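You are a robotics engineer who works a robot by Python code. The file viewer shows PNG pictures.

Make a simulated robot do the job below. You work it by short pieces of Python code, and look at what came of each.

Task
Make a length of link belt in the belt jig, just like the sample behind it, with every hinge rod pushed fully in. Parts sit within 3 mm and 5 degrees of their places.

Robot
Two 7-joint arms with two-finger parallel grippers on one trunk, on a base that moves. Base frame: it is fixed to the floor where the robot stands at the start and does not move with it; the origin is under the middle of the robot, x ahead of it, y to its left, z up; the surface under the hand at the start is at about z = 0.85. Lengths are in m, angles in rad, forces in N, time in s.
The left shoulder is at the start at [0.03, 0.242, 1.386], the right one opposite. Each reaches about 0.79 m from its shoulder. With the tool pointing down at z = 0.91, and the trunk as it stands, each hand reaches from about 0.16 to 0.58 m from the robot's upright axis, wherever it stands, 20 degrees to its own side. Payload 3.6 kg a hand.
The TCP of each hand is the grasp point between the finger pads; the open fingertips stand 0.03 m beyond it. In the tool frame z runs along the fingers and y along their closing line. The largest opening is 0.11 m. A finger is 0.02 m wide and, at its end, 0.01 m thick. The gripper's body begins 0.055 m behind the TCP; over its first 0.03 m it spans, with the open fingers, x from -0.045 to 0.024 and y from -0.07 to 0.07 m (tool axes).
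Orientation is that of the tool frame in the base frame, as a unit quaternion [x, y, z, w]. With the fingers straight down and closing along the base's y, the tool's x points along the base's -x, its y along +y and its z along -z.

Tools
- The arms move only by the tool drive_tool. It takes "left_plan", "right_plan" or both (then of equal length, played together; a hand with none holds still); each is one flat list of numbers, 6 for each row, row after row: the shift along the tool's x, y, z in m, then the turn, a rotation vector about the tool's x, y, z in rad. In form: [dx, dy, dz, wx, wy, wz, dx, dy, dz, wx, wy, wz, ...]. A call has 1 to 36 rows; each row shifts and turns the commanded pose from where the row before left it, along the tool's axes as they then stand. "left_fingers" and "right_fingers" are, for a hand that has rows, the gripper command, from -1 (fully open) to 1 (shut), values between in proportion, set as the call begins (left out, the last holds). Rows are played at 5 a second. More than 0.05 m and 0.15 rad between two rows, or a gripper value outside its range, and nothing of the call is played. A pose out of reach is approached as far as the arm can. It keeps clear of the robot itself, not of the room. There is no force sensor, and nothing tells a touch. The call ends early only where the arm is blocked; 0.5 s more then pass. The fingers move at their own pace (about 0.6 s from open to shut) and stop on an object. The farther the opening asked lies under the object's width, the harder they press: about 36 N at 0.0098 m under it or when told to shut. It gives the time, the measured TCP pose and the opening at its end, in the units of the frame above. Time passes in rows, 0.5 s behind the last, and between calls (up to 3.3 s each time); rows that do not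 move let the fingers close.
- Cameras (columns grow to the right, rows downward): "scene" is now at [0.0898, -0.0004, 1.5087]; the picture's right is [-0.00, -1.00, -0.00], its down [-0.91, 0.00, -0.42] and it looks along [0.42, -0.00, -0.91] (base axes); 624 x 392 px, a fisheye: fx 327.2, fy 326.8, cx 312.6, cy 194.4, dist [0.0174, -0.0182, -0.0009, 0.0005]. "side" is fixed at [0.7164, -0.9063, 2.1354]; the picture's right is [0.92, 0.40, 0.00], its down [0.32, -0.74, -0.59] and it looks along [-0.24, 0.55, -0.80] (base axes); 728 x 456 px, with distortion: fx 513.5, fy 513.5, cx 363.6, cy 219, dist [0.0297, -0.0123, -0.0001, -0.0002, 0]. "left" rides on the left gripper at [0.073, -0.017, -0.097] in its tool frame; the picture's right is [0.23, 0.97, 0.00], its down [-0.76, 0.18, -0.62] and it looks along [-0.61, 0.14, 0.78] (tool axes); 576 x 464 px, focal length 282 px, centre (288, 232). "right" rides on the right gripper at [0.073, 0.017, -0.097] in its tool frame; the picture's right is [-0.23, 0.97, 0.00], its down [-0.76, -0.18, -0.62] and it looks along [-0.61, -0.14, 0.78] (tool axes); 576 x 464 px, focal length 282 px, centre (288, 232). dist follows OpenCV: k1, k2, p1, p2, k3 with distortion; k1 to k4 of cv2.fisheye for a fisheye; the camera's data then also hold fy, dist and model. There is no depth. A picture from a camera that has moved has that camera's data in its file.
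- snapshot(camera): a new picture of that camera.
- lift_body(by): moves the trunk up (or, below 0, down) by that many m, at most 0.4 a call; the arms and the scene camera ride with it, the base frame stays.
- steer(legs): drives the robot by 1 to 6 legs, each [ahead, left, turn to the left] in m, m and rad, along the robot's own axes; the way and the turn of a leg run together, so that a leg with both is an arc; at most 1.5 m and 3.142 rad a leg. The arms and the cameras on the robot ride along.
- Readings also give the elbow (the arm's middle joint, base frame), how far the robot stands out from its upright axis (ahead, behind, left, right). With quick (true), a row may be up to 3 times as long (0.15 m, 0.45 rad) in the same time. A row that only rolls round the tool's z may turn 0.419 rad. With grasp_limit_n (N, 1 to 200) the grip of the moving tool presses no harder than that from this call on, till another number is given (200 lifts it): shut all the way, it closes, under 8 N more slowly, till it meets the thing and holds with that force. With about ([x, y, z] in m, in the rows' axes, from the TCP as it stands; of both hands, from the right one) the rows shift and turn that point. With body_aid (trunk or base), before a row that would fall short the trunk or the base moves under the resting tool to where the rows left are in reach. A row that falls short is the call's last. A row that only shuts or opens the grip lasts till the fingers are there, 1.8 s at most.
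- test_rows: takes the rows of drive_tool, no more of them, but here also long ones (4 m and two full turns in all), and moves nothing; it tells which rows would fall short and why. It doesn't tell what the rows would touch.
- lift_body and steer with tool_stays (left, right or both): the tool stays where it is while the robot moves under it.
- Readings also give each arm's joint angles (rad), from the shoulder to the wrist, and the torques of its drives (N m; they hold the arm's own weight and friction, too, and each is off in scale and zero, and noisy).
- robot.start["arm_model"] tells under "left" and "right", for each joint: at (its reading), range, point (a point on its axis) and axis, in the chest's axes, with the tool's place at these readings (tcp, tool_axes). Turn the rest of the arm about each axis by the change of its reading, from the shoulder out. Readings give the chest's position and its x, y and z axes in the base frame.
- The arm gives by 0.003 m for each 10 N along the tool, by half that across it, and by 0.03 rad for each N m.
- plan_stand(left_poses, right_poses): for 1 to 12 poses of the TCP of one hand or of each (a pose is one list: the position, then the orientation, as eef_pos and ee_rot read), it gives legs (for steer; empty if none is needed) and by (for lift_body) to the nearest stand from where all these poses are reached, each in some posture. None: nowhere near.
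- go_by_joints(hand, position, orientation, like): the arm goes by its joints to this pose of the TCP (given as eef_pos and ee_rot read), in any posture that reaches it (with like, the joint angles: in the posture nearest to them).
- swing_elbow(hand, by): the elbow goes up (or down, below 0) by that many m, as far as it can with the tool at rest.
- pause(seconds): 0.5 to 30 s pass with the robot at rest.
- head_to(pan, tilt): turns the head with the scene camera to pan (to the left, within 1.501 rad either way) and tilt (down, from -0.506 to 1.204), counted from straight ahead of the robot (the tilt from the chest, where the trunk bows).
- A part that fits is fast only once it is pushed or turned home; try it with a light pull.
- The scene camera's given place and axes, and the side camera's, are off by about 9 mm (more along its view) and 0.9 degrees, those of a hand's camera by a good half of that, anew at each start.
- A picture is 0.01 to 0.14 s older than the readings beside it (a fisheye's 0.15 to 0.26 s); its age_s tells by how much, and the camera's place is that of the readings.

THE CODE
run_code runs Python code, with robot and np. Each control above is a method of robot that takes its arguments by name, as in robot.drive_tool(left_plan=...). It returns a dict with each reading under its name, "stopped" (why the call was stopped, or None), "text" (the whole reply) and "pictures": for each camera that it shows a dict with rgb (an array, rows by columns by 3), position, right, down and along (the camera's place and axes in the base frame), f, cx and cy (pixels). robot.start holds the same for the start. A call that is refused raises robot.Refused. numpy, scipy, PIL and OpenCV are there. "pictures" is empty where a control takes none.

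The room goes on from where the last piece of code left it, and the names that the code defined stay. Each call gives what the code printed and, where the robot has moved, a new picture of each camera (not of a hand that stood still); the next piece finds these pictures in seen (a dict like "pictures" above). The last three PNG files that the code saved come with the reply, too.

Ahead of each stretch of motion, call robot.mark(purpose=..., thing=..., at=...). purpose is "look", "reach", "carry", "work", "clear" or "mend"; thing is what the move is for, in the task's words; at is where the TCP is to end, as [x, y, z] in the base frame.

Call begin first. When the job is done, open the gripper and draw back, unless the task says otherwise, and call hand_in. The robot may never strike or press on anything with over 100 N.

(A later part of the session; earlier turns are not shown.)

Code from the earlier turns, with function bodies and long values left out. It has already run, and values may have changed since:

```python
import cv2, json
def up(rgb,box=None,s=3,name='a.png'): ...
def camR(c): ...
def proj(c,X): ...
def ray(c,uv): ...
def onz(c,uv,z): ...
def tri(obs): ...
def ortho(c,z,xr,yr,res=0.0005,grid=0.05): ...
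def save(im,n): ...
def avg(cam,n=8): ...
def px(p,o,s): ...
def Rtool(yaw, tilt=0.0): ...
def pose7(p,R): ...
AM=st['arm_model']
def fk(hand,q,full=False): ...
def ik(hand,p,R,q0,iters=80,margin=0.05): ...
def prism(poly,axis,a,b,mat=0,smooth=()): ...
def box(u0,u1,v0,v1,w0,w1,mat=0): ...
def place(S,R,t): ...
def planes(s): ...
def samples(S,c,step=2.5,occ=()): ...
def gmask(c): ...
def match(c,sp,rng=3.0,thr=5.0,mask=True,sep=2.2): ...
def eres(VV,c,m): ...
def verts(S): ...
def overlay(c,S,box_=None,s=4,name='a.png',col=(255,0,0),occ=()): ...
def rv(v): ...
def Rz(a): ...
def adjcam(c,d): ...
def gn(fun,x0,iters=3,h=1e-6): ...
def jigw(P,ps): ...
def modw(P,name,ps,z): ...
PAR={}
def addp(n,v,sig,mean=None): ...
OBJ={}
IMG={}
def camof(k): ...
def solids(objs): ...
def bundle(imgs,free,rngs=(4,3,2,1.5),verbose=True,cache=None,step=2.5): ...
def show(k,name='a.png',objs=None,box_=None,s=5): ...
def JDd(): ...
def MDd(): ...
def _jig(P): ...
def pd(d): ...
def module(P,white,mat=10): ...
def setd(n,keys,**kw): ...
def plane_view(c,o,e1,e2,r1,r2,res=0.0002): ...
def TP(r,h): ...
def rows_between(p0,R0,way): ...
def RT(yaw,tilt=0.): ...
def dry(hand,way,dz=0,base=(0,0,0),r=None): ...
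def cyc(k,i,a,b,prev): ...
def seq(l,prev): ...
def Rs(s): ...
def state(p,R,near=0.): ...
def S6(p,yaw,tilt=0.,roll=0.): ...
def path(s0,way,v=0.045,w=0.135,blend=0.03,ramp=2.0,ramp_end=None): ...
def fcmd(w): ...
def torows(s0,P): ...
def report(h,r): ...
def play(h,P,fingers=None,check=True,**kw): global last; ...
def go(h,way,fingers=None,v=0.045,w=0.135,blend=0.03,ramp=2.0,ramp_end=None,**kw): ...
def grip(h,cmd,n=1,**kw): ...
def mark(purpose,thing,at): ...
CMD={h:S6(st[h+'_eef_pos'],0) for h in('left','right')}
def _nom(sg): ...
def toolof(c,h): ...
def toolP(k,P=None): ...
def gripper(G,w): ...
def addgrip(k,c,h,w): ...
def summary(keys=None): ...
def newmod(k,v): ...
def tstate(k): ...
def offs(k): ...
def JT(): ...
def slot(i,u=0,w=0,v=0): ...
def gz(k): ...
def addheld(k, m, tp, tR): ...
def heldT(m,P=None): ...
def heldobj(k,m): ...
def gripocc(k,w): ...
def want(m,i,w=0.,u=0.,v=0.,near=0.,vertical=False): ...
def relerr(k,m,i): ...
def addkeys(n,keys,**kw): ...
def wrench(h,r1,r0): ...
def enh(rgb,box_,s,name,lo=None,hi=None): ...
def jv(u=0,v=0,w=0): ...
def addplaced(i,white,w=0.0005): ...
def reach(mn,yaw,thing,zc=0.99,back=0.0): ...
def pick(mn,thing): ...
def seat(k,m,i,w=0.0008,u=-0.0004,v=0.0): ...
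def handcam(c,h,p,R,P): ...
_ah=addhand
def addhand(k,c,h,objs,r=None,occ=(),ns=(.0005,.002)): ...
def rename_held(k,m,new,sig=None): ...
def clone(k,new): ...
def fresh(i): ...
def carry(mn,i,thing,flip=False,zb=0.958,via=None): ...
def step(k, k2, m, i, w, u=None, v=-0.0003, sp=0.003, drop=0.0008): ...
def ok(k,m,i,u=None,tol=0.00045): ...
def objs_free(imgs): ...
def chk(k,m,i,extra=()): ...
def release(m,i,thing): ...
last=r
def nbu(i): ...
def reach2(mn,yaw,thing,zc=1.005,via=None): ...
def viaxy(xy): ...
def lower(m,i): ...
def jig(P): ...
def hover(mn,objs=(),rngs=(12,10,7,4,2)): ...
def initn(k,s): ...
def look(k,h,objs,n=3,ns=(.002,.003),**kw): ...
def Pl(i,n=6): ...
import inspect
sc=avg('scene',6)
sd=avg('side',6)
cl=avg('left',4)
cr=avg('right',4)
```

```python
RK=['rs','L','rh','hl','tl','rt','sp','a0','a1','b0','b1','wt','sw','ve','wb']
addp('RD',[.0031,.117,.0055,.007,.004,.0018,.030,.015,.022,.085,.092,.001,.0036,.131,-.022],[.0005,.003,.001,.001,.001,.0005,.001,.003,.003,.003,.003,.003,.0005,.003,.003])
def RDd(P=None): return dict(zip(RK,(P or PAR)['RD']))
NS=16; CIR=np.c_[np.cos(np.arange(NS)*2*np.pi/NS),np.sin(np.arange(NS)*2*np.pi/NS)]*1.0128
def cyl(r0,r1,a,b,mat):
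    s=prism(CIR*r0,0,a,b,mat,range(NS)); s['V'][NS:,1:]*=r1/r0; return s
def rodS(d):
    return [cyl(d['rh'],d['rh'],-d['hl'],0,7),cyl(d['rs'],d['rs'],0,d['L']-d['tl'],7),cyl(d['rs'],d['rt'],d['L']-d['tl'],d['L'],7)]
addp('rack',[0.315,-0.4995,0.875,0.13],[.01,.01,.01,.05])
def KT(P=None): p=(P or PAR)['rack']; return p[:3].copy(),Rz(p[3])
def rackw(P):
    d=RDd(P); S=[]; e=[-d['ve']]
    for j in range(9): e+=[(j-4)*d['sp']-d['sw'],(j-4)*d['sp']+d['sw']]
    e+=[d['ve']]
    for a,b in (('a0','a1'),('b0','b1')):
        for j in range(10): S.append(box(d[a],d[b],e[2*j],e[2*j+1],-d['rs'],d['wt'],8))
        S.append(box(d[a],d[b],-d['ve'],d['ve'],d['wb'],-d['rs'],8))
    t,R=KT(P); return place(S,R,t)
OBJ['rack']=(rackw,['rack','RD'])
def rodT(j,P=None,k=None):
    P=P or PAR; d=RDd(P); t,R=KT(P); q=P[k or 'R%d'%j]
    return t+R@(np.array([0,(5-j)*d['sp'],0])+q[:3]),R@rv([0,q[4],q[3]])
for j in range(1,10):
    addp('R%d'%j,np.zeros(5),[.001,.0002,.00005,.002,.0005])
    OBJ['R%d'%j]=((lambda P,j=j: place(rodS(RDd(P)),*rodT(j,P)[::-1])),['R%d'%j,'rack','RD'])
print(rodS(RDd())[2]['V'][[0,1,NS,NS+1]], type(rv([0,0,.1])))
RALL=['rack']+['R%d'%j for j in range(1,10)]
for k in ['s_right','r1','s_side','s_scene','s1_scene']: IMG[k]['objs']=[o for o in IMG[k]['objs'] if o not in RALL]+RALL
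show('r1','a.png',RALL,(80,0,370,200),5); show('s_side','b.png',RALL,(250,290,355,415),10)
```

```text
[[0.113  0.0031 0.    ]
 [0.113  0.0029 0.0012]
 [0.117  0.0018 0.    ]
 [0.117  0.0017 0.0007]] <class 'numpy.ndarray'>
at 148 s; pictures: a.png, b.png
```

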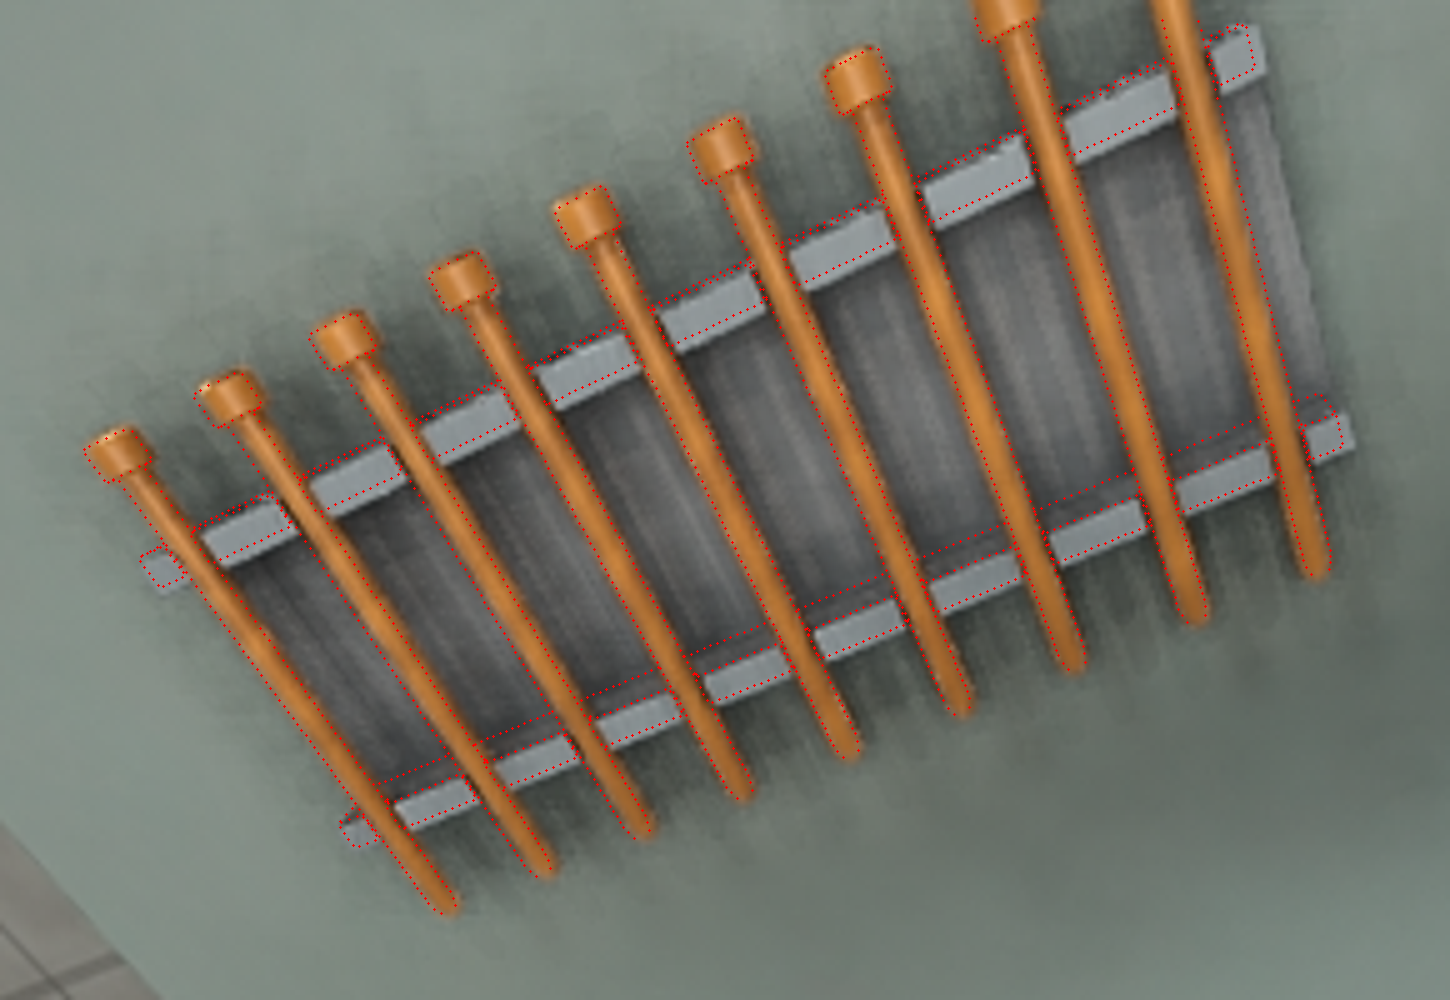

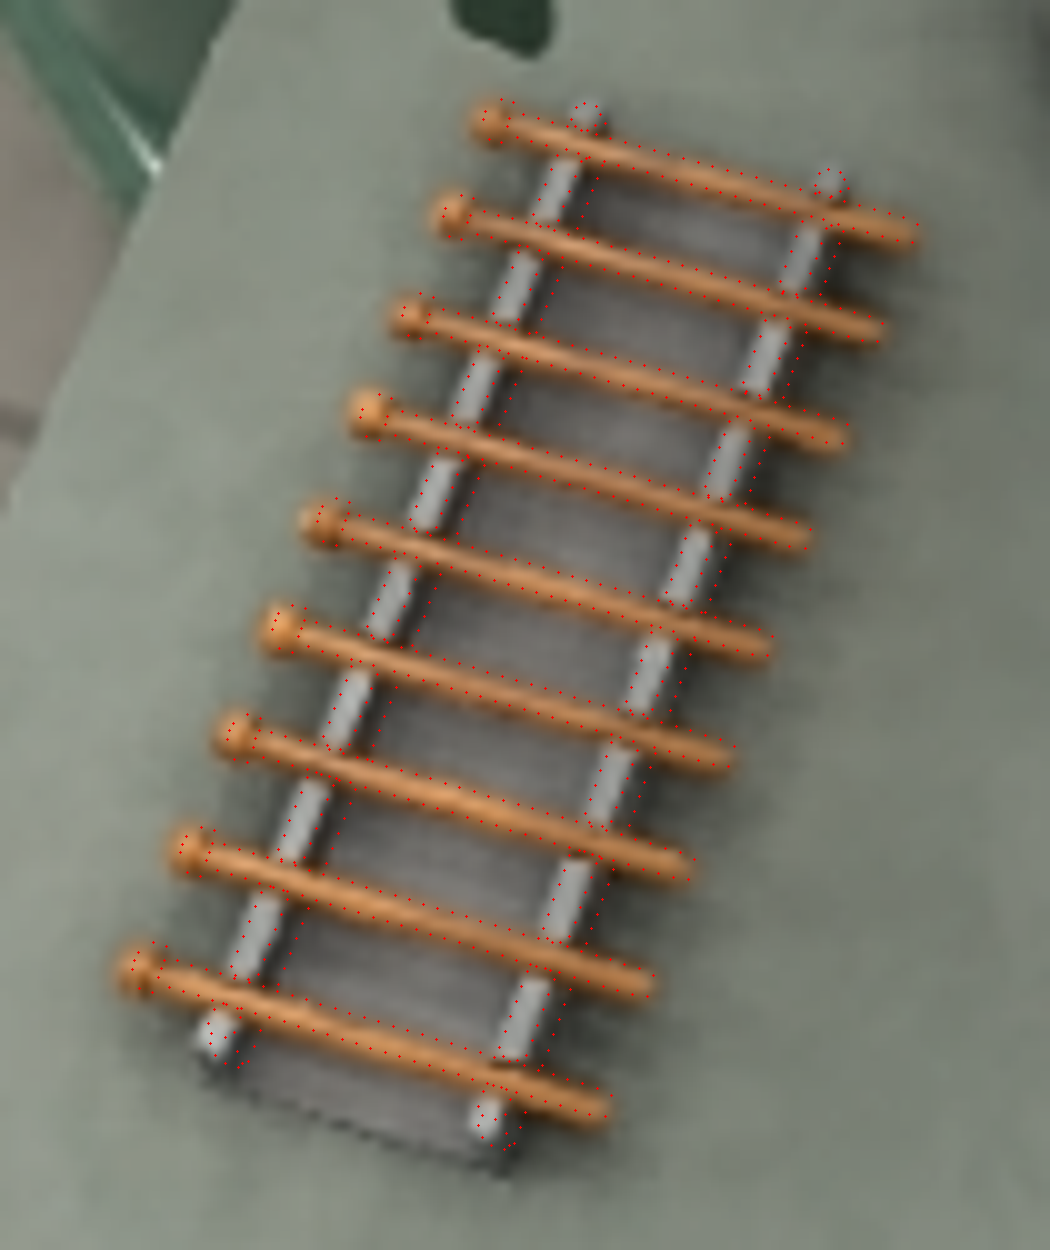

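```python
PAR['RD'][RK.index('ve')]=.133
ims=['s_right','r1','s_side','s_scene','s1_scene']
out=bundle(ims,['rack','RD']+RALL[1:]+['n_s_right','n_r1'],rngs=(2.5,2,1.5,1.5))
print({k:round(v*1000,2) for k,v in RDd().items()},PAR['rack']); 
for j in range(1,10): print(j,np.round(PAR['R%d'%j]*1000,2))
print(PAR['n_s_right']*1000,PAR['n_r1']*1000)
show('r1','a.png',RALL,(80,0,370,200),5); show('s_side','b.png',RALL,(250,290,355,415),10)
```

```text
{'s_right': (2632, 0.22), 'r1': (2594, 0.22), 's_side': (2109, 0.32), 's_scene': (2941, 0.48), 's1_scene': (3104, 0.5)}
{'rs': np.float64(3.18), 'L': np.float64(117.57), 'rh': np.float64(5.69), 'hl': np.float64(7.46), 'tl': np.float64(3.96), 'rt': np.float64(1.82), 'sp': np.float64(29.91), 'a0': np.float64(16.82), 'a1': np.float64(24.06), 'b0': np.float64(86.17), 'b1': np.float64(93.89), 'wt': np.float64(0.64), 'sw': np.float64(4.46), 've': np.float64(133.22), 'wb': np.float64(-20.18)} [ 0.3148 -0.4997  0.8744  0.1313]
1 [ 0.05 -0.29 -0.   -1.65  0.01]
2 [-0.07  0.39 -0.    1.64  0.  ]
3 [ 0.02 -0.28  0.   -1.14 -0.01]
4 [-0.02  0.39 -0.    1.55  0.01]
5 [-0.09 -0.28  0.   -1.35 -0.02]
6 [-0.17 -0.29  0.01 -1.38 -0.03]
7 [-0.07  0.33 -0.01  1.15  0.03]
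8 [-0.13  0.25 -0.01  0.74  0.02]
9 [-0.3  -0.27  0.01 -1.59 -0.06]
[ 0.2467  0.1078 -0.6903  0.923   0.5022 -0.0379] [ 0.536   0.4871  0.58   -0.0781  1.0888 -0.1845]
at 148 s; pictures: a.png, b.png
```

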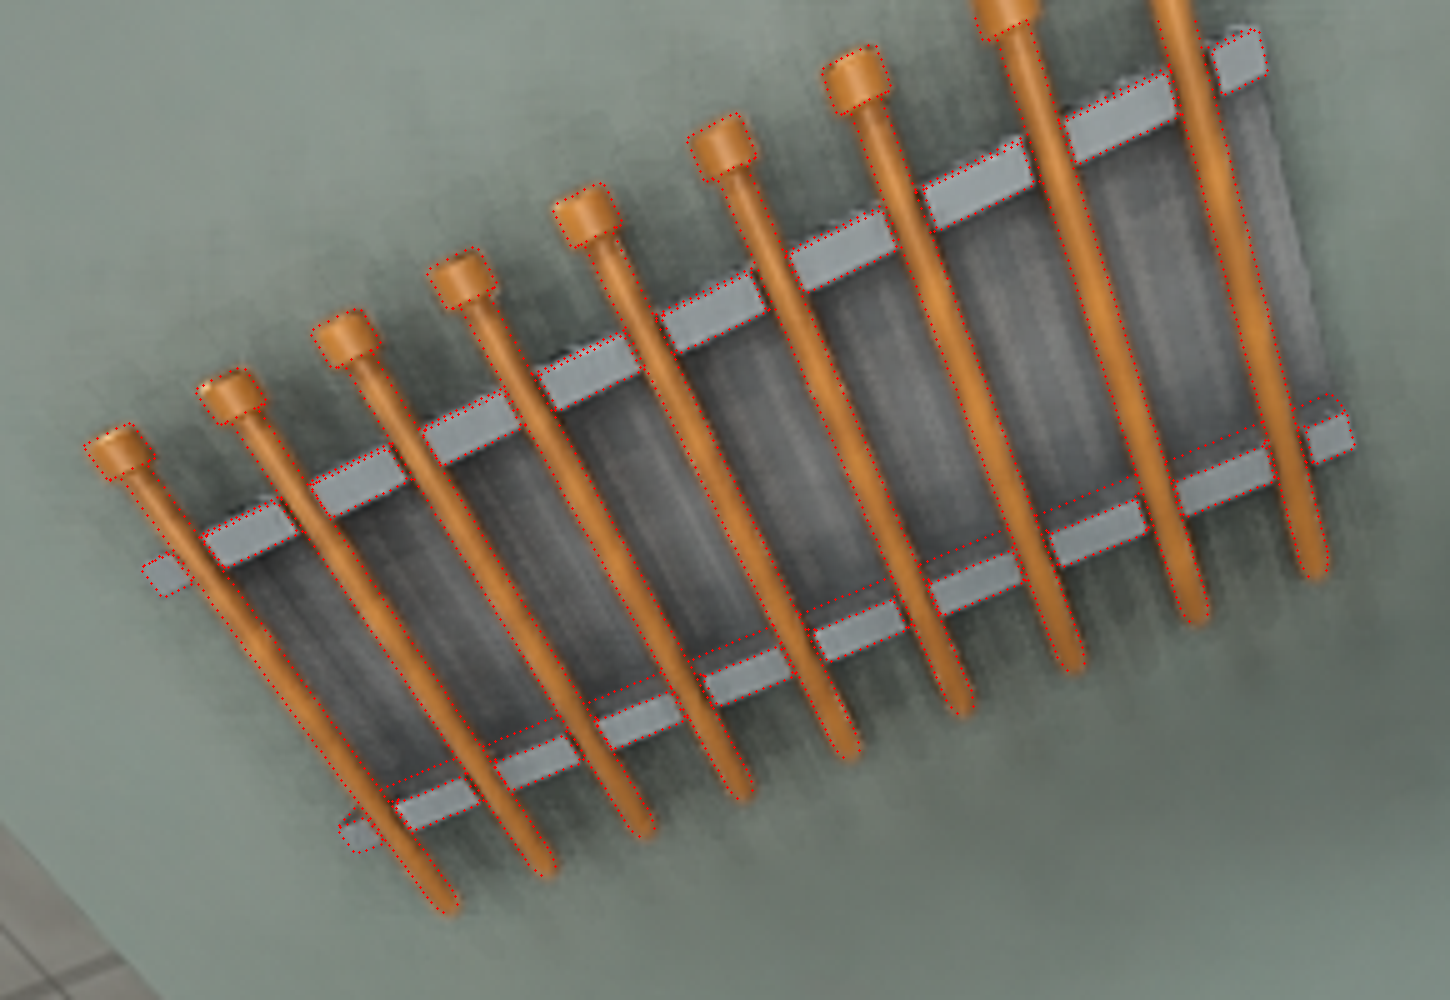

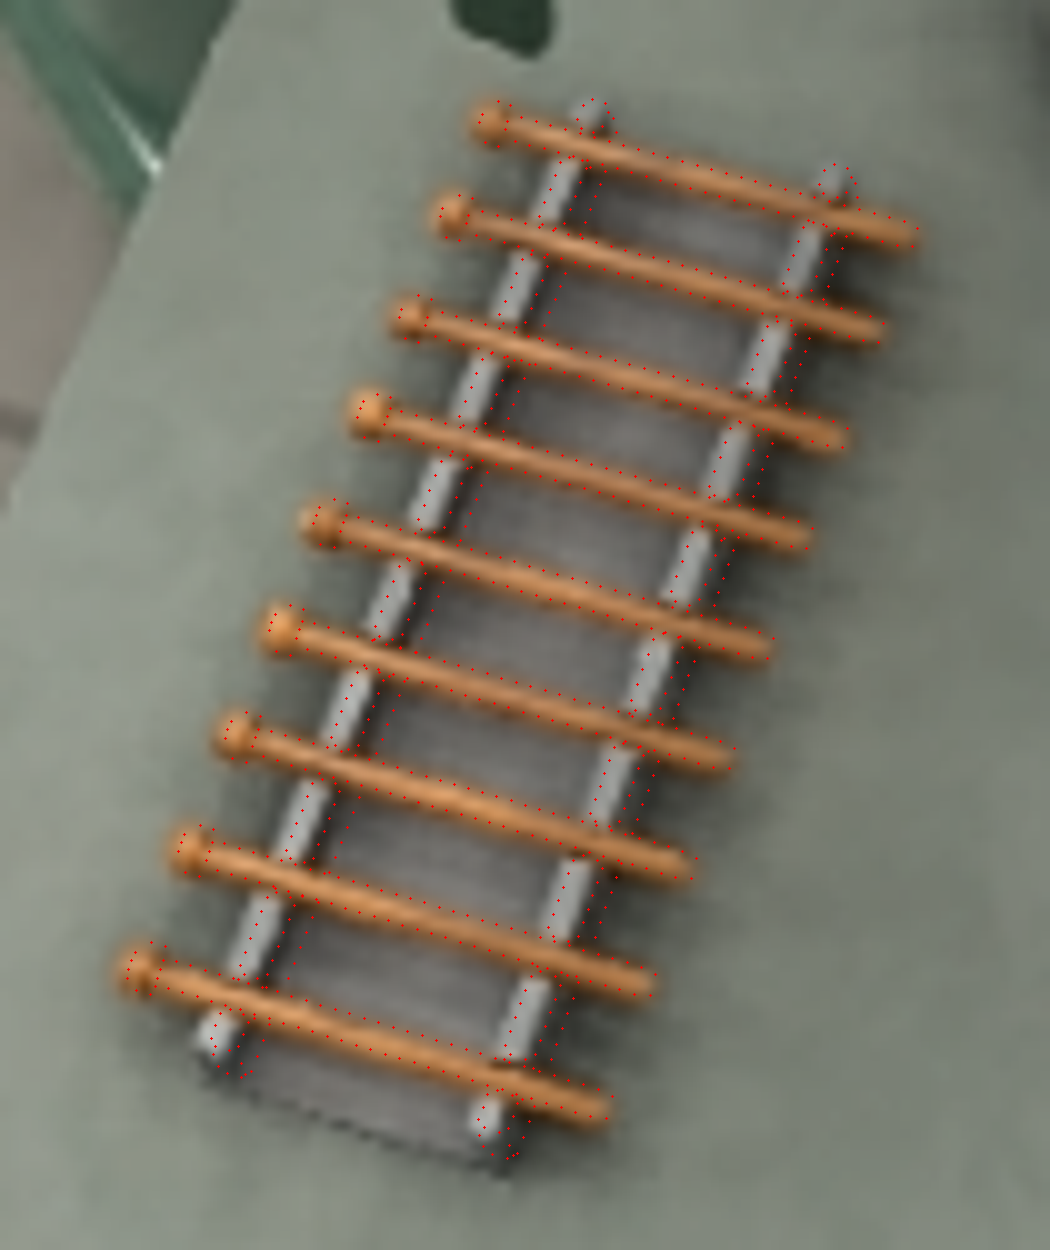

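```python
TILT=0.52; GZ=0.019; GA=0.042
def gs(pt,yaw,tilt=None):
    s=S6(pt,yaw,TILT if tilt is None else tilt); s[:3]-=Rs(s)[:,2]*GZ; return s
def rodg(j): t,R=rodT(j); return gs(t+R[:,0]*GA,PAR['rack'][3])
def hinge(i,u,w=0,v=0): return slot(i,u,0.0074+w,-0.01905+v)
print(hinge(1,-.0595),hinge(9,-.0595),Rs(rodg(1)),rodg(1))
def hg(i,u,w=0,v=0): return gs(hinge(i,u,w,v),PAR['jig'][3])
def b2(p,R,new,dz=0,r=None):
    r=r or last; x,y,a=r['robot x, y, heading']; M=Rz(a-new[2])
    return M@(np.asarray(p)-[new[0],new[1],0])+[x,y,-dz],M@R
def dry2(h,S,new,dz=0,r=None):
    r=r or last; way=[b2(s[:3],Rs(s),new,dz,r) for s in S]
    return robot.test_rows(**{h+'_plan':rows_between(*TP(r,h),way).ravel().tolist()})
UPZ=np.array([0,0,1,0,0,0.])
def cycle(j,i): G=rodg(j); return [G+.04*UPZ,G,G+.03*UPZ,hg(i,-.155),hg(i,-.08),hg(i,-.12,.03)]
for new in [(-.15,-.05,.13),(-.15,-.05,-.2),(-.15,0,-.4),(-.10,0,-.2),(-.10,-.05,0.13),(-.12,-.1,.13),(-.12,.05,-.782),(-.18,-.05,0),(-.12,-.15,.3)]:
    t=dry2('right',cycle(1,1)+cycle(5,5)+cycle(9,9),new); print(new,t['text'][:420],'\n')
```

```text
[0.3751 0.0747 0.9008] [ 0.4153 -0.2274  0.9008] [[-0.8603 -0.1309  0.4926]
 [-0.1136  0.9914  0.0651]
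 [-0.4969  0.     -0.8678]] [ 0.3315 -0.3772  0.8909  0.1313  0.52    0.    ]
(-0.15, -0.05, 0.13) right hand would fall short: row 1, 4, 5, 6, 7, 10, 16 (row 1: the arm would meet the robot's body; short by 0.062 m and 0.157 rad; another posture of the arm reaches the last pose; with body_aid the robot looks for a place from which the rows are in reach) 

(-0.15, -0.05, -0.2) right hand would fall short: row 1, 4, 5, 6, 7, 10, 11, 12, 16 (row 1: the arm would meet the robot's body; short by 0.111 m and 0.209 rad; another posture of the arm reaches the last pose; with body_aid the robot looks for a place from which the rows are in reach) 

(-0.15, 0, -0.4) right hand would fall short: row 1, 2, 3, 4, 5, 6, 7, 10, 11, 13, 14, 15, 16, 17, 18 (row 1: the arm would meet the robot's body; short by 0.249 m and 0.471 rad; another posture of the arm reaches the last pose; with body_aid the robot looks for a place from which the rows are in reach) 

(-0.1, 0, -0.2) right hand would fall short: row 1, 4, 5, 6, 7, 10, 16 (row 1: the arm would meet the robot's body; short by 0.098 m and 0.227 rad; another posture of the arm reaches the last pose; with body_aid the robot looks for a place from which the rows are in reach) 

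(-0.1, -0.05, 0.13) right hand would fall short: row 1, 4, 5, 6, 7, 10, 16 (row 1: the arm would meet the robot's body; short by 0.073 m and 0.192 rad; another posture of the arm reaches the last pose; with body_aid the robot looks for a place from which the rows are in reach) 

(-0.12, -0.1, 0.13) right hand would fall short: row 1, 2, 3, 4, 5, 6, 7, 10, 11, 12, 16 (row 1: the arm would meet the robot's body; short by 0.126 m and 0.314 rad; another posture of the arm reaches the last pose; with body_aid the robot looks for a place from which the rows are in reach) 

(-0.12, 0.05, -0.782) right hand would fall short: row 1, 2, 3, 4, 5, 6, 7, 8, 9, 10, 11, 12, 13, 14, 15, 16, 17, 18 (row 1: joint 2, 6 at its end (1 is at the shoulder); short by 0.482 m and 0.942 rad; the last pose is in reach with the trunk moved by -0.2 m; with body_aid the robot looks for a place from which the rows are in reach) 

(-0.18, -0.05, 0) right hand would fall short: row 1, 4, 5, 6, 7, 16 (row 1: the arm would meet the robot's body; short by 0.035 m and 0.07 rad; another posture of the arm reaches the last pose; with body_aid the robot looks for a place from which the rows are in reach) 

(-0.12, -0.15, 0.3) right hand would fall short: row 1, 2, 3, 4, 5, 6, 7, 10, 11, 12, 16 (row 1: the arm would meet the robot's body; short by 0.125 m and 0.349 rad; another posture of the arm reaches the last pose; with body_aid the robot looks for a place from which the rows are in reach)
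at 148 s; pictures: scene, side
```

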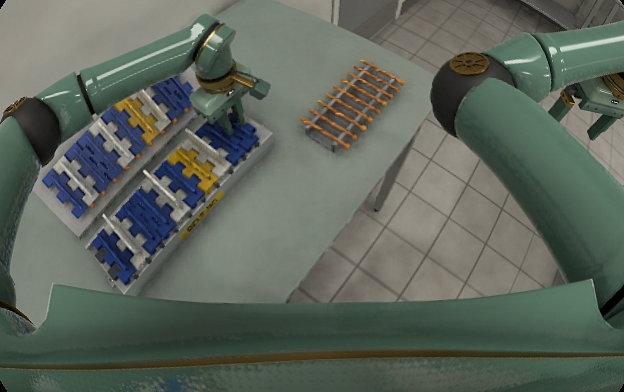

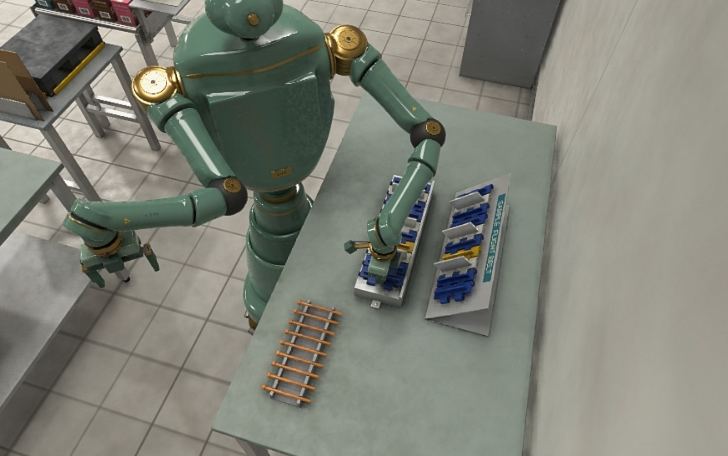

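```python
def chestT(new,dz=0,r=None):
    r=r or last; x,y,a=r['robot x, y, heading']; M=Rz(new[2]-a)
    C=np.array(r['chest axes']).T; u,s,vt=np.linalg.svd(C); C=u@vt
    return M@(np.array(r['chest position'])-[x,y,0])+[new[0],new[1],dz],M@C
def solveq(h,s,new,dz,q0,sw=None):
    t,C=chestT(new,dz); return ik(h,C.T@(s[:3]-t),C.T@Rs(s),q0,iters=150)
def armpts(h,q,new,dz):
    t,C=chestT(new,dz); p,R,ax,pt=fk(h,q,True); return (C@pt.T).T+t
qn=np.array([1.0,0.5,-1.2,1.6,-1.9,1.4,-1.0])
for new,dz in [((-.15,-.05,.13),0),((-.15,-.1,.13),0),((-.12,-.08,.25),0),((-.18,-.05,0),0),((-.10,-.08,.13),0),((-.1,-.12,.4),0),((-.12,-.08,.13),-.05),((-.12,-.08,.13),.05)]:
    print(new,dz); q=qn
    for nm,s in [('r1',rodg(1)),('h1a',hg(1,-.155)),('h1b',hg(1,-.08)),('r5',rodg(5)),('h5',hg(5,-.12)),('r9',rodg(9)),('h9b',hg(9,-.08))]:
        q,okk=solveq('right',s,new,dz,qn); P=armpts('right',q,new,dz)
        print('  ',nm,okk,np.round(q,2),'elb',np.round(P[3],2),'reach %.3f'%np.linalg.norm(P[5]-P[1]),'wrist r %.3f'%np.hypot(*(P[5][:2]-new[:2])))
```

```text
(-0.15, -0.05, 0.13) 0
   r1 True [ 1.07  1.21 -1.73  1.81 -2.77  0.76 -2.18] elb [ 0.07 -0.55  1.23] reach 0.418 wrist r 0.515
   h1a True [ 1.4  -0.06 -2.07  1.51 -2.77  1.43 -1.64] elb [ 0.21 -0.2   1.22] reach 0.478 wrist r 0.342
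   h1b True [ 1.36 -0.08 -1.98  1.2  -2.64  1.27 -1.85] elb [ 0.21 -0.2   1.21] reach 0.528 wrist r 0.416
   r5 True [ 0.99  1.32 -1.64  1.54 -2.2   0.46 -2.69] elb [ 0.04 -0.57  1.24] reach 0.472 wrist r 0.610
   h5 True [ 1.49  0.36 -2.16  1.76 -2.81  1.23 -1.63] elb [ 0.22 -0.33  1.25] reach 0.428 wrist r 0.385
   r9 False [ 1.44  1.33 -2.22  1.3  -1.74  0.23 -2.95] elb [ 0.05 -0.57  1.27] reach 0.514 wrist r 0.679
   h9b True [ 1.27  0.82 -1.82  1.72 -2.77  1.06 -2.11] elb [ 0.16 -0.46  1.22] reach 0.436 wrist r 0.482
(-0.15, -0.1, 0.13) 0
   r1 False [ 1.08  1.11 -1.72  1.83 -2.81  0.89 -2.16] elb [ 0.09 -0.58  1.22] reach 0.412 wrist r 0.491
   h1a True [ 1.37 -0.22 -2.06  1.29 -2.68  1.4  -1.69] elb [ 0.19 -0.21  1.22] reach 0.514 wrist r 0.359
   h1b True [ 1.32 -0.26 -1.98  0.94 -2.56  1.24 -1.94] elb [ 0.18 -0.19  1.2 ] reach 0.562 wrist r 0.432
   r5 True [ 1.02  1.28 -1.66  1.65 -2.48  0.58 -2.44] elb [ 0.05 -0.61  1.24] reach 0.451 wrist r 0.574
   h5 True [ 1.41  0.25 -2.04  1.64 -2.81  1.32 -1.73] elb [ 0.22 -0.35  1.23] reach 0.452 wrist r 0.382
   r9 False [ 1.67  1.22 -2.52  1.34 -1.54  0.13 -2.95] elb [ 0.08 -0.61  1.29] reach 0.508 wrist r 0.668
   h9b True [ 1.31  0.68 -1.86  1.68 -2.79  1.13 -2.03] elb [ 0.18 -0.48  1.22] reach 0.444 wrist r 0.465
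(-0.12, -0.08, 0.25) 0
   r1 False [-0.23  1.19 -0.31  1.98 -2.81  0.99 -2.54] elb [ 0.04 -0.59  1.18] reach 0.378 wrist r 0.497
   h1a True [ 1.41 -0.06 -2.09  1.58 -2.79  1.53 -1.51] elb [ 0.26 -0.19  1.23] reach 0.464 wrist r 0.324
   h1b True [ 1.38 -0.03 -2.02  1.33 -2.69  1.38 -1.7 ] elb [ 0.26 -0.2   1.22] reach 0.508 wrist r 0.397
   r5 True [ 0.94  1.52 -1.74  1.78 -2.7   0.43 -2.09] elb [ 0.09 -0.6   1.27] reach 0.424 wrist r 0.568
   h5 True [ 1.64  0.28 -2.38  1.9  -2.81  1.24 -1.27] elb [ 0.29 -0.29  1.29] reach 0.398 wrist r 0.353
   r9 False [ 1.63  1.52 -2.52  1.45 -1.68  0.12 -2.95] elb [ 0.09 -0.6   1.28] reach 0.488 wrist r 0.655
   h9b False [ 1.71  0.72 -2.47  1.91 -2.81  0.94 -1.48] elb [ 0.27 -0.43  1.3 ] reach 0.395 wrist r 0.450
(-0.18, -0.05, 0) 0
   r1 True [ 1.13  0.96 -1.69  1.58 -2.57  0.77 -2.43] elb [ 0.04 -0.53  1.21] reach 0.464 wrist r 0.538
   h1a True [ 1.36 -0.19 -2.03  1.27 -2.67  1.3  -1.81] elb [ 0.15 -0.21  1.21] reach 0.518 wrist r 0.371
   h1b True [ 1.29 -0.29 -1.94  0.83 -2.51  1.14 -2.1 ] elb [ 0.13 -0.18  1.2 ] reach 0.573 wrist r 0.445
   r5 True [ 1.2   1.04 -1.79  1.29 -1.96  0.51 -2.95] elb [ 0.02 -0.55  1.23] reach 0.514 wrist r 0.630
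   h5 True [ 1.36  0.25 -1.95  1.51 -2.75  1.2  -1.95] elb [ 0.15 -0.34  1.21] reach 0.477 wrist r 0.415
   r9 False [ 1.62  1.02 -2.52  1.11 -1.51  0.16 -2.95] elb [ 0.04 -0.55  1.28] reach 0.541 wrist r 0.696
   h9b True [ 1.28  0.57 -1.78  1.44 -2.6   0.98 -2.3 ] elb [ 0.12 -0.44  1.21] reach 0.490 wrist r 0.510
(-0.1, -0.08, 0.13) 0
   r1 False [ 0.47  1.22 -1.06  1.96 -2.81  0.95 -2.41] elb [ 0.07 -0.59  1.19] reach 0.383 wrist r 0.478
   h1a True [ 1.4  -0.19 -2.11  1.52 -2.77  1.51 -1.54] elb [ 0.25 -0.19  1.22] reach 0.475 wrist r 0.306
   h1b True [ 1.37 -0.18 -2.04  1.26 -2.67  1.36 -1.74] elb [ 0.25 -0.2   1.22] reach 0.519 wrist r 0.378
   r5 True [ 0.97  1.41 -1.7   1.78 -2.62  0.51 -2.28] elb [ 0.07 -0.61  1.26] reach 0.424 wrist r 0.555
   h5 True [ 1.58  0.18 -2.3   1.85 -2.81  1.28 -1.37] elb [ 0.28 -0.31  1.27] reach 0.408 wrist r 0.333
   r9 False [ 1.63  1.37 -2.52  1.45 -1.67  0.13 -2.95] elb [ 0.09 -0.61  1.28] reach 0.489 wrist r 0.647
   h9b False [ 1.72  0.54 -2.5   1.88 -2.81  0.91 -1.4 ] elb [ 0.26 -0.42  1.31] reach 0.401 wrist r 0.428
(-0.1, -0.12, 0.4) 0
   r1 False [ 1.71  1.51 -2.52  2.12 -2.81  0.79 -1.92] elb [ 0.19 -0.6   1.29] reach 0.345 wrist r 0.482
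   h1a True [ 1.42 -0.05 -2.1   1.59 -2.77  1.6  -1.42] elb [ 0.29 -0.17  1.23] reach 0.463 wrist r 0.324
   h1b True [ 1.4   0.01 -2.03  1.39 -2.71  1.46 -1.6 ] elb [ 0.3  -0.19  1.22] reach 0.499 wrist r 0.394
   r5 False [ 1.69  1.79 -2.52  1.97 -2.81  0.52 -2.09] elb [ 0.1  -0.63  1.28] reach 0.382 wrist r 0.536
   h5 True [ 1.67  0.24 -2.45  1.97 -2.81  1.32 -1.08] elb [ 0.34 -0.26  1.3 ] reach 0.380 wrist r 0.333
   r9 True [ 1.25  1.75 -2.23  1.62 -2.65  0.05 -1.96] elb [ 0.12 -0.63  1.3 ] reach 0.457 wrist r 0.627
   h9b False [ 1.74  0.78 -2.52  2.03 -2.81  1.06 -1.4 ] elb [ 0.33 -0.43  1.31] reach 0.368 wrist r 0.431
(-0.12, -0.08, 0.13) -0.05
   r1 False [ 1.04  1.29 -1.6   2.06 -2.81  0.99 -2.24] elb [ 0.08 -0.59  1.19] reach 0.360 wrist r 0.476
   h1a True [ 1.52 -0.15 -2.03  1.58 -2.68  1.54 -1.61] elb [ 0.24 -0.2   1.21] reach 0.463 wrist r 0.324
   h1b True [ 1.47 -0.14 -1.98  1.31 -2.59  1.4  -1.82] elb [ 0.24 -0.21  1.2 ] reach 0.511 wrist r 0.397
   r5 True [ 1.1   1.46 -1.68  1.84 -2.42  0.63 -2.53] elb [ 0.04 -0.61  1.22] reach 0.411 wrist r 0.568
   h5 True [ 1.54  0.33 -2.06  1.9  -2.81  1.44 -1.68] elb [ 0.26 -0.35  1.22] reach 0.397 wrist r 0.353
   r9 False [ 1.83  1.45 -2.52  1.53 -1.83  0.35 -2.95] elb [ 0.05 -0.61  1.24] reach 0.474 wrist r 0.651
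   h9b True [ 1.41  0.82 -1.88  1.93 -2.8   1.25 -2.05] elb [ 0.2  -0.49  1.2 ] reach 0.390 wrist r 0.443
(-0.12, -0.08, 0.13) 0.05
   r1 False [ 0.52  1.13 -1.19  1.75 -2.81  0.8  -2.36] elb [ 0.07 -0.57  1.22] reach 0.430 wrist r 0.495
   h1a True [ 1.27 -0.2  -2.13  1.32 -2.8   1.39 -1.58] elb [ 0.21 -0.19  1.24] reach 0.510 wrist r 0.324
   h1b True [ 1.23 -0.22 -2.04  1.01 -2.67  1.21 -1.8 ] elb [ 0.21 -0.19  1.23] reach 0.553 wrist r 0.396
   r5 True [ 0.86  1.26 -1.65  1.56 -2.62  0.42 -2.25] elb [ 0.07 -0.59  1.27] reach 0.468 wrist r 0.568
   h5 True [ 1.48  0.14 -2.36  1.65 -2.81  1.14 -1.34] elb [ 0.26 -0.3   1.29] reach 0.450 wrist r 0.353
   r9 False [ 1.18  1.27 -2.1   1.25 -1.67  0.1  -2.95] elb [ 0.09 -0.59  1.29] reach 0.520 wrist r 0.655
   h9b False [ 1.56  0.5  -2.46  1.67 -2.81  0.82 -1.41] elb [ 0.25 -0.41  1.31] reach 0.447 wrist r 0.448
at 148 s; pictures: none, as the robot has not moved
```

```python
def swiv(h,q):
    p,R,ax,pt=fk(h,q,True); a=pt[5]-pt[1]; a/=np.linalg.norm(a); e=pt[3]-pt[1]; e-=a*(a@e)
    d=np.array([0,0,-1.]); d-=a*(a@d); d/=np.linalg.norm(d); o=np.cross(d,a)*(1 if h=='right' else -1)
    return np.arctan2(e@o,e@d)   # 0 = elbow down, + = outward
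def iks(h,p,R,sw,q0):
    q=np.array(q0,float)
    for it in range(60):
        pp,RR,ax,pt=fk(h,q,True); s0=swiv(h,q)
        e=np.r_[p-pp,0.3*cv2.Rodrigues(R@RR.T)[0].ravel(),0.1*((sw-s0+np.pi)%(2*np.pi)-np.pi)]
        if np.linalg.norm(e)<3e-4: return (q+np.pi)%(2*np.pi)-np.pi,True
        g=np.array([(swiv(h,q+1e-4*np.eye(7)[i])-s0)/1e-4 if i<4 else 0 for i in range(7)])
        J=np.vstack([np.cross(ax,pp-pt).T,0.3*ax.T,0.1*g]); dq=np.linalg.solve(J.T@J+1e-5*np.eye(7),J.T@e); q+=dq*min(1,.4/np.abs(dq).max())
    return q,False
RG=np.array(AM['right']['range'])
def marg(q): return np.minimum(q-RG[:,0],RG[:,1]-q).min()
print(swiv('right',np.array(last['right_joint angles'])),swiv('left',np.array(last['left_joint angles'])),swiv('left',AM['left']['at']))
new=(-.15,-.05,.13); t,C=chestT(new,0)
for nm,s in [('r1',rodg(1)),('h1a',hg(1,-.155)),('h1b',hg(1,-.08)),('h5',hg(5,-.12)),('r9',rodg(9)),('h9b',hg(9,-.08))]:
    print(nm)
    for sw in (0.,.5,1.,1.5):
        o=[]
        for q0 in (np.array([1.0,0.5,-1.2,1.6,-2.5,1.2,-2.0]),np.array([1.0,0.5,-1.2,1.6,1.5,-1.2,2.0])):
            q,okk=iks('right',C.T@(s[:3]-t),C.T@Rs(s),sw,q0); o.append('%s %s m=%.2f'%(okk,np.round(q,2),marg(q)))
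        print('  ',sw,*o)
```

```text
-1.1280634310795248 1.457785147071731 1.870247141597793
r1
   0.0 True [0.11 0.05 0.42 1.81 2.87 1.67 2.23] m=-0.01 True [ 0.11  0.05  0.42  1.81  0.74 -1.67  0.1 ] m=0.45
   0.5 True [0.01 0.41 0.12 1.81 3.14 1.5  2.69] m=-0.28 True [ 0.01  0.41  0.12  1.81  0.87 -1.5   0.42] m=0.71
   1.0 True [ 0.04  0.79 -0.23  1.81 -2.91  1.25 -3.11] m=-0.11 True [ 0.04  0.79 -0.23  1.81  0.92 -1.25  0.72] m=0.71
   1.5 True [ 0.36  1.12 -0.83  1.81 -2.77  0.97 -2.61] m=0.09 True [ 0.36  1.12 -0.83  1.81  0.88 -0.97  1.04] m=0.71
h1a
   0.0 True [ 0.3  -0.28 -0.72  1.51  2.2   1.78 -2.98] m=0.02 True [ 0.3  -0.28 -0.72  1.51  0.16 -1.78  1.27] m=0.12
   0.5 True [ 0.56 -0.07 -1.06  1.51  2.48  1.89 -2.69] m=0.31 True [ 0.56 -0.07 -1.06  1.51  0.55 -1.89  1.66] m=0.33
   1.0 True [ 0.87  0.04 -1.43  1.51  2.86  1.83 -2.31] m=0.01 True [ 0.87  0.04 -1.43  1.51  0.87 -1.83  1.98] m=0.44
   1.5 True [ 1.2   0.02 -1.82  1.51 -3.02  1.62 -1.9 ] m=-0.16 True [ 1.2   0.02 -1.82  1.51  1.09 -1.62  2.21] m=0.42
h1b
   0.0 True [ 0.5  -0.35 -0.57  1.2   2.32  1.6  -2.96] m=0.04 True [ 0.5  -0.35 -0.57  1.2   0.13 -1.6   1.13] m=0.05
   0.5 True [ 0.69 -0.16 -0.94  1.2   2.64  1.67 -2.7 ] m=0.23 True [ 0.69 -0.16 -0.94  1.2   0.5  -1.67  1.45] m=0.24
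   1.0 True [ 0.94 -0.04 -1.34  1.2   3.01  1.6  -2.38] m=-0.15 True [ 0.94 -0.04 -1.34  1.2   0.82 -1.6   1.72] m=0.36
   1.5 True [ 1.21 -0.04 -1.75  1.2  -2.87  1.42 -2.04] m=-0.01 True [ 1.21 -0.04 -1.75  1.2   1.08 -1.42  1.91] m=0.37
h5
   0.0 True [ 0.22 -0.09 -0.39  1.76  2.39  1.75  2.96] m=0.04 True [ 0.22 -0.09 -0.39  1.76  0.33 -1.75  0.9 ] m=0.31
   0.5 True [ 0.42  0.22 -0.74  1.76  2.63  1.8  -2.94] m=0.06 True [ 0.42  0.22 -0.74  1.76  0.61 -1.8   1.32] m=0.62
   1.0 True [ 0.74  0.43 -1.18  1.76  2.93  1.7  -2.51] m=-0.07 True [ 0.74  0.43 -1.18  1.76  0.83 -1.7   1.67] m=0.75
   1.5 True [ 1.15  0.48 -1.71  1.76 -3.05  1.49 -2.05] m=-0.18 True [ 1.15  0.48 -1.71  1.76  0.96 -1.49  1.96] m=0.75
r9
   0.0 True [0.43 0.47 0.77 1.05 3.13 1.57 1.76] m=-0.27 True [ 0.43  0.47  0.78  1.05  0.92 -1.57 -0.45] m=0.87
   0.5 True [ 0.27  0.67  0.42  1.05 -2.72  1.37  2.06] m=0.14 True [ 0.27  0.67  0.42  1.05  1.2  -1.37 -0.31] m=1.02
   1.0 True [ 0.2   0.9   0.04  1.05 -2.28  1.11  2.31] m=0.58 True [ 0.2   0.9   0.04  1.05  1.46 -1.11 -0.23] m=1.02
   1.5 True [ 0.3   1.14 -0.49  1.05 -1.82  0.81  2.48] m=0.52 True [ 0.3   1.14 -0.49  1.05  1.74 -0.81 -0.24] m=1.02
h9b
   0.0 True [0.27 0.   0.02 1.72 2.64 1.69 2.61] m=0.22 True [ 0.27  0.    0.02  1.72  0.52 -1.69  0.5 ] m=0.41
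   0.5 True [ 0.33  0.36 -0.34  1.72  2.91  1.62  3.03] m=-0.04 True [ 0.33  0.36 -0.34  1.72  0.74 -1.62  0.86] m=0.76
   1.0 True [ 0.56  0.67 -0.8   1.72 -3.1   1.45 -2.8 ] m=-0.24 True [ 0.56  0.67 -0.8   1.72  0.88 -1.45  1.17] m=0.79
   1.5 True [ 1.01  0.83 -1.46  1.72 -2.86  1.2  -2.34] m=0.00 True [ 1.01  0.83 -1.45  1.72  0.94 -1.2   1.46] m=0.79
at 148 s; pictures: none, as the robot has not moved
```

```python
NEW=(-.14,-.06,.13)
def r2s(s,new): p,R=b2(s[:3],Rs(s),new); return state(p,R,s[3]+last['robot x, y, heading'][2]-new[2])
t,C=chestT(NEW,0); q0=np.array(last['left_joint angles'])
for yaw in (-.3,-.5,-.7,-.95):
  for tl in (.7,):
    s=S6(hinge(1,-.0595-.125,.085,.175),yaw,tl); sn=r2s(s,NEW)
    lift=CMD['left'].copy(); lift[2]=1.02; sn2=sn.copy()
    tt=robot.test_rows(left_plan=torows(CMD['left'],np.array([lift,(lift+sn)/2+.03*UPZ,sn])).ravel().tolist())
    print(yaw,np.round(sn,3),tt['text'][:300])
    for sw in (.5,1.,1.5,2.):
        q,okk=iks('left',C.T@(s[:3]-t),C.T@Rs(s),sw,q0); print('    ',sw,okk,np.round(q,2),round(marg(q),2))
```

```text
-0.3 [ 0.459 -0.113  0.986 -1.212  0.7    0.   ] left hand would fall short: row 3 (row 3: joint 5 at its end (1 is at the shoulder); short by 0.031 m and 0.279 rad; another posture of the arm reaches the last pose; with body_aid the robot looks for a place from which the rows are in reach)
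     0.5 True [-0.06  0.43 -0.05  2.25 -3.09  1.62  2.58] -0.23
     1.0 True [ 0.05  0.85 -0.36  2.25 -2.93  1.3   3.11] -0.11
     1.5 True [ 0.61  1.19 -1.1   2.25 -2.92  1.01 -2.6 ] -0.05
     2.0 True [ 1.7   1.11 -2.36  2.25 -3.12  0.8  -1.91] -0.26
-0.5 [ 0.459 -0.113  0.986 -1.412  0.7    0.   ] every row is in reach
     0.5 True [-0.03  0.43  0.01  2.2  -2.92  1.66  2.32] -0.06
     1.0 True [ 0.04  0.86 -0.29  2.2  -2.69  1.25  2.82] 0.18
     1.5 True [ 0.54  1.21 -0.99  2.2  -2.63  0.86 -2.92] 0.08
     2.0 True [ 1.72  1.15 -2.36  2.2  -2.92  0.56 -2.16] -0.05
-0.7 [ 0.459 -0.113  0.986 -1.612  0.7    0.   ] every row is in reach
     0.5 True [ 0.01  0.44  0.05  2.13 -2.79  1.74  2.06] 0.07
     1.0 True [ 0.07  0.86 -0.26  2.13 -2.47  1.27  2.51] 0.39
     1.5 True [ 0.53  1.21 -0.94  2.13 -2.3   0.8   2.95] 0.05
     2.0 True [ 1.73  1.17 -2.35  2.13 -2.49  0.37 -2.63] 0.21
-0.95 [ 0.459 -0.113  0.986 -1.862  0.7    0.   ] left hand would fall short: row 3 (row 3: joint 3, 7 at its end (1 is at the shoulder); short by 0.008 m and 0.122 rad; another posture of the arm reaches the last pose; with body_aid the robot looks for a place from which the rows are in reach)
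     0.5 True [ 0.09  0.46  0.06  2.02 -2.7   1.88  1.75] 0.16
     1.0 True [ 0.14  0.86 -0.27  2.02 -2.27  1.36  2.15] 0.49
     1.5 True [ 0.6   1.2  -0.97  2.02 -1.94  0.85  2.43] 0.49
     2.0 True [ 1.73  1.17 -2.32  2.02 -1.59  0.34  2.61] 0.25
at 148 s; pictures: scene, side
```

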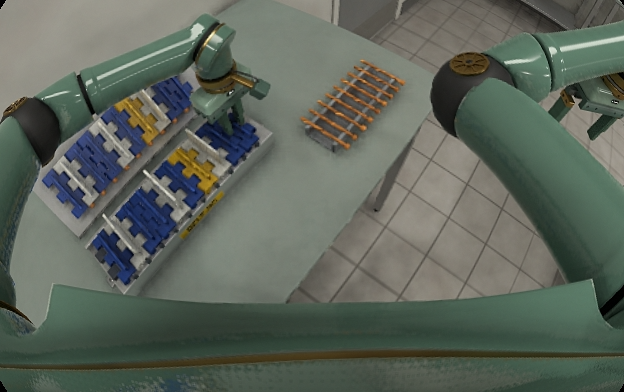

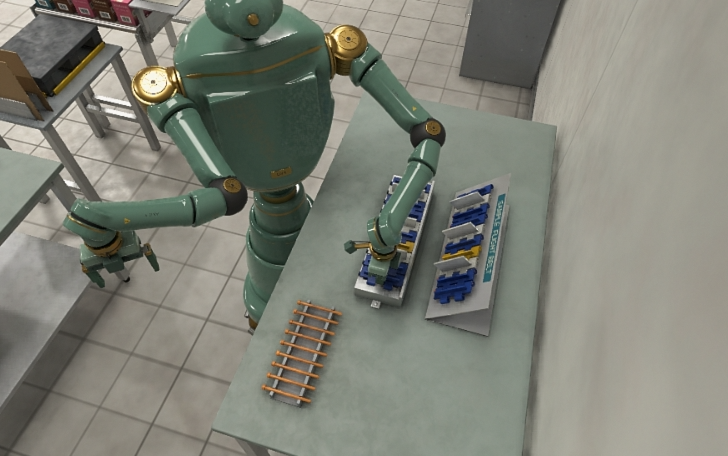

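```python
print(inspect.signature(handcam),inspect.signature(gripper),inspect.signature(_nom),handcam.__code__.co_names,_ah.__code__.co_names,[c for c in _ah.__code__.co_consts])
print(IMG['e10']['objs'],IMG['e10']['occ'],IMG['e10']['deps'],IMG['e10']['mask'])
def virt(ref,s):
    c=dict(camof(ref)); p,R=toolP(ref); M=Rs(s)@R.T
    c['position']=s[:3]+M@(np.asarray(c['position'])-p)
    for a in('right','down','along'): c[a]=M@np.asarray(c[a])
    c.pop('_f',None); c.pop('_m',None); return c
def gsol(s,w):
    return place(gripper(PAR['GD'],w),Rs(s),s[:3])
try: print(len(gripper(PAR['GD'],.02)))
except Exception as e: print('E',e)
```

```text
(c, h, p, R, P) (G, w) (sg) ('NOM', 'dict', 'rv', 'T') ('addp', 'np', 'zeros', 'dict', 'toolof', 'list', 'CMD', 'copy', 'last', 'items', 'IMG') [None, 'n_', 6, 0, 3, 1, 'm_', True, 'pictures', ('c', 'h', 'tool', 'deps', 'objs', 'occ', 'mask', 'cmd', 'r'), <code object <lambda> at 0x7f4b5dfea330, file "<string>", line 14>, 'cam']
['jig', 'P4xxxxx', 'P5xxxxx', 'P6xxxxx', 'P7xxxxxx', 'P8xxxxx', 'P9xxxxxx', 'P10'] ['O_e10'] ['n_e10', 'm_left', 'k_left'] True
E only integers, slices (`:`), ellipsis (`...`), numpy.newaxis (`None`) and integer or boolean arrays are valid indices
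at 148 s; pictures: none, as the robot has not moved
```

```python
def gripS(w):
    S=[]
    for sg in (1,-1):
        for (th,z0,z1) in ((.0093,.0022,.0301),(.0142,-.055,.0022)):
            a,b=sorted((sg*w/2,sg*(w/2+th))); S.append(box(-.0098,.0098,a,b,z0,z1,9))
    S.append(box(-.045,.0223,-.0553,.0553,-.085,-.0535,9)); return S
def render(c,S,occ,name=None,s=2):
    c=dict(c); c['rgb']=np.full_like(c['rgb'],255); im=np.full((464*s,576*s,3),255,np.uint8)
    for so in occ:
        uv=proj(c,so['V']); cv2.fillConvexPoly(im,cv2.convexHull(np.round(np.clip(uv,-3000,3000)*s).astype(np.int32)),(190,220,190))
    sp=samples(S,c,1.0,occ)
    for p in sp['uv']: cv2.circle(im,(int(p[0]*s),int(p[1]*s)),1,(255,0,0),-1)
    return im
for yaw,w,nm in((-.75,.11,'a.png'),):
    s=S6(hinge(1,-.0595-.125,.104,.175),yaw,.7); c=virt('e10',s)
    R_=JT()[1]; rod=place(rodS(RDd()),R_,hinge(1,-.0595-.005-.1176)); sr=hg(1,-.14)
    im=render(c,solids(Pl(11,10))+rod+place(gripS(.006),Rs(sr),sr[:3]),place(gripS(w),Rs(s),s[:3])); save(im,nm)
sr=hg(3,-.14); c=virt('r1',sr); rod=place(rodS(RDd()),R_,hinge(3,-.0595-.005-.1176))
save(render(c,solids(Pl(11,10))+rod,place(gripS(.006),Rs(sr),sr[:3])),'b.png')
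sr=rodg(3); c=virt('r1',sr); save(render(c,solids(RALL),place(gripS(.024),Rs(sr),sr[:3])),'c.png')
```

```text
at 148 s; pictures: a.png, b.png, c.png
```

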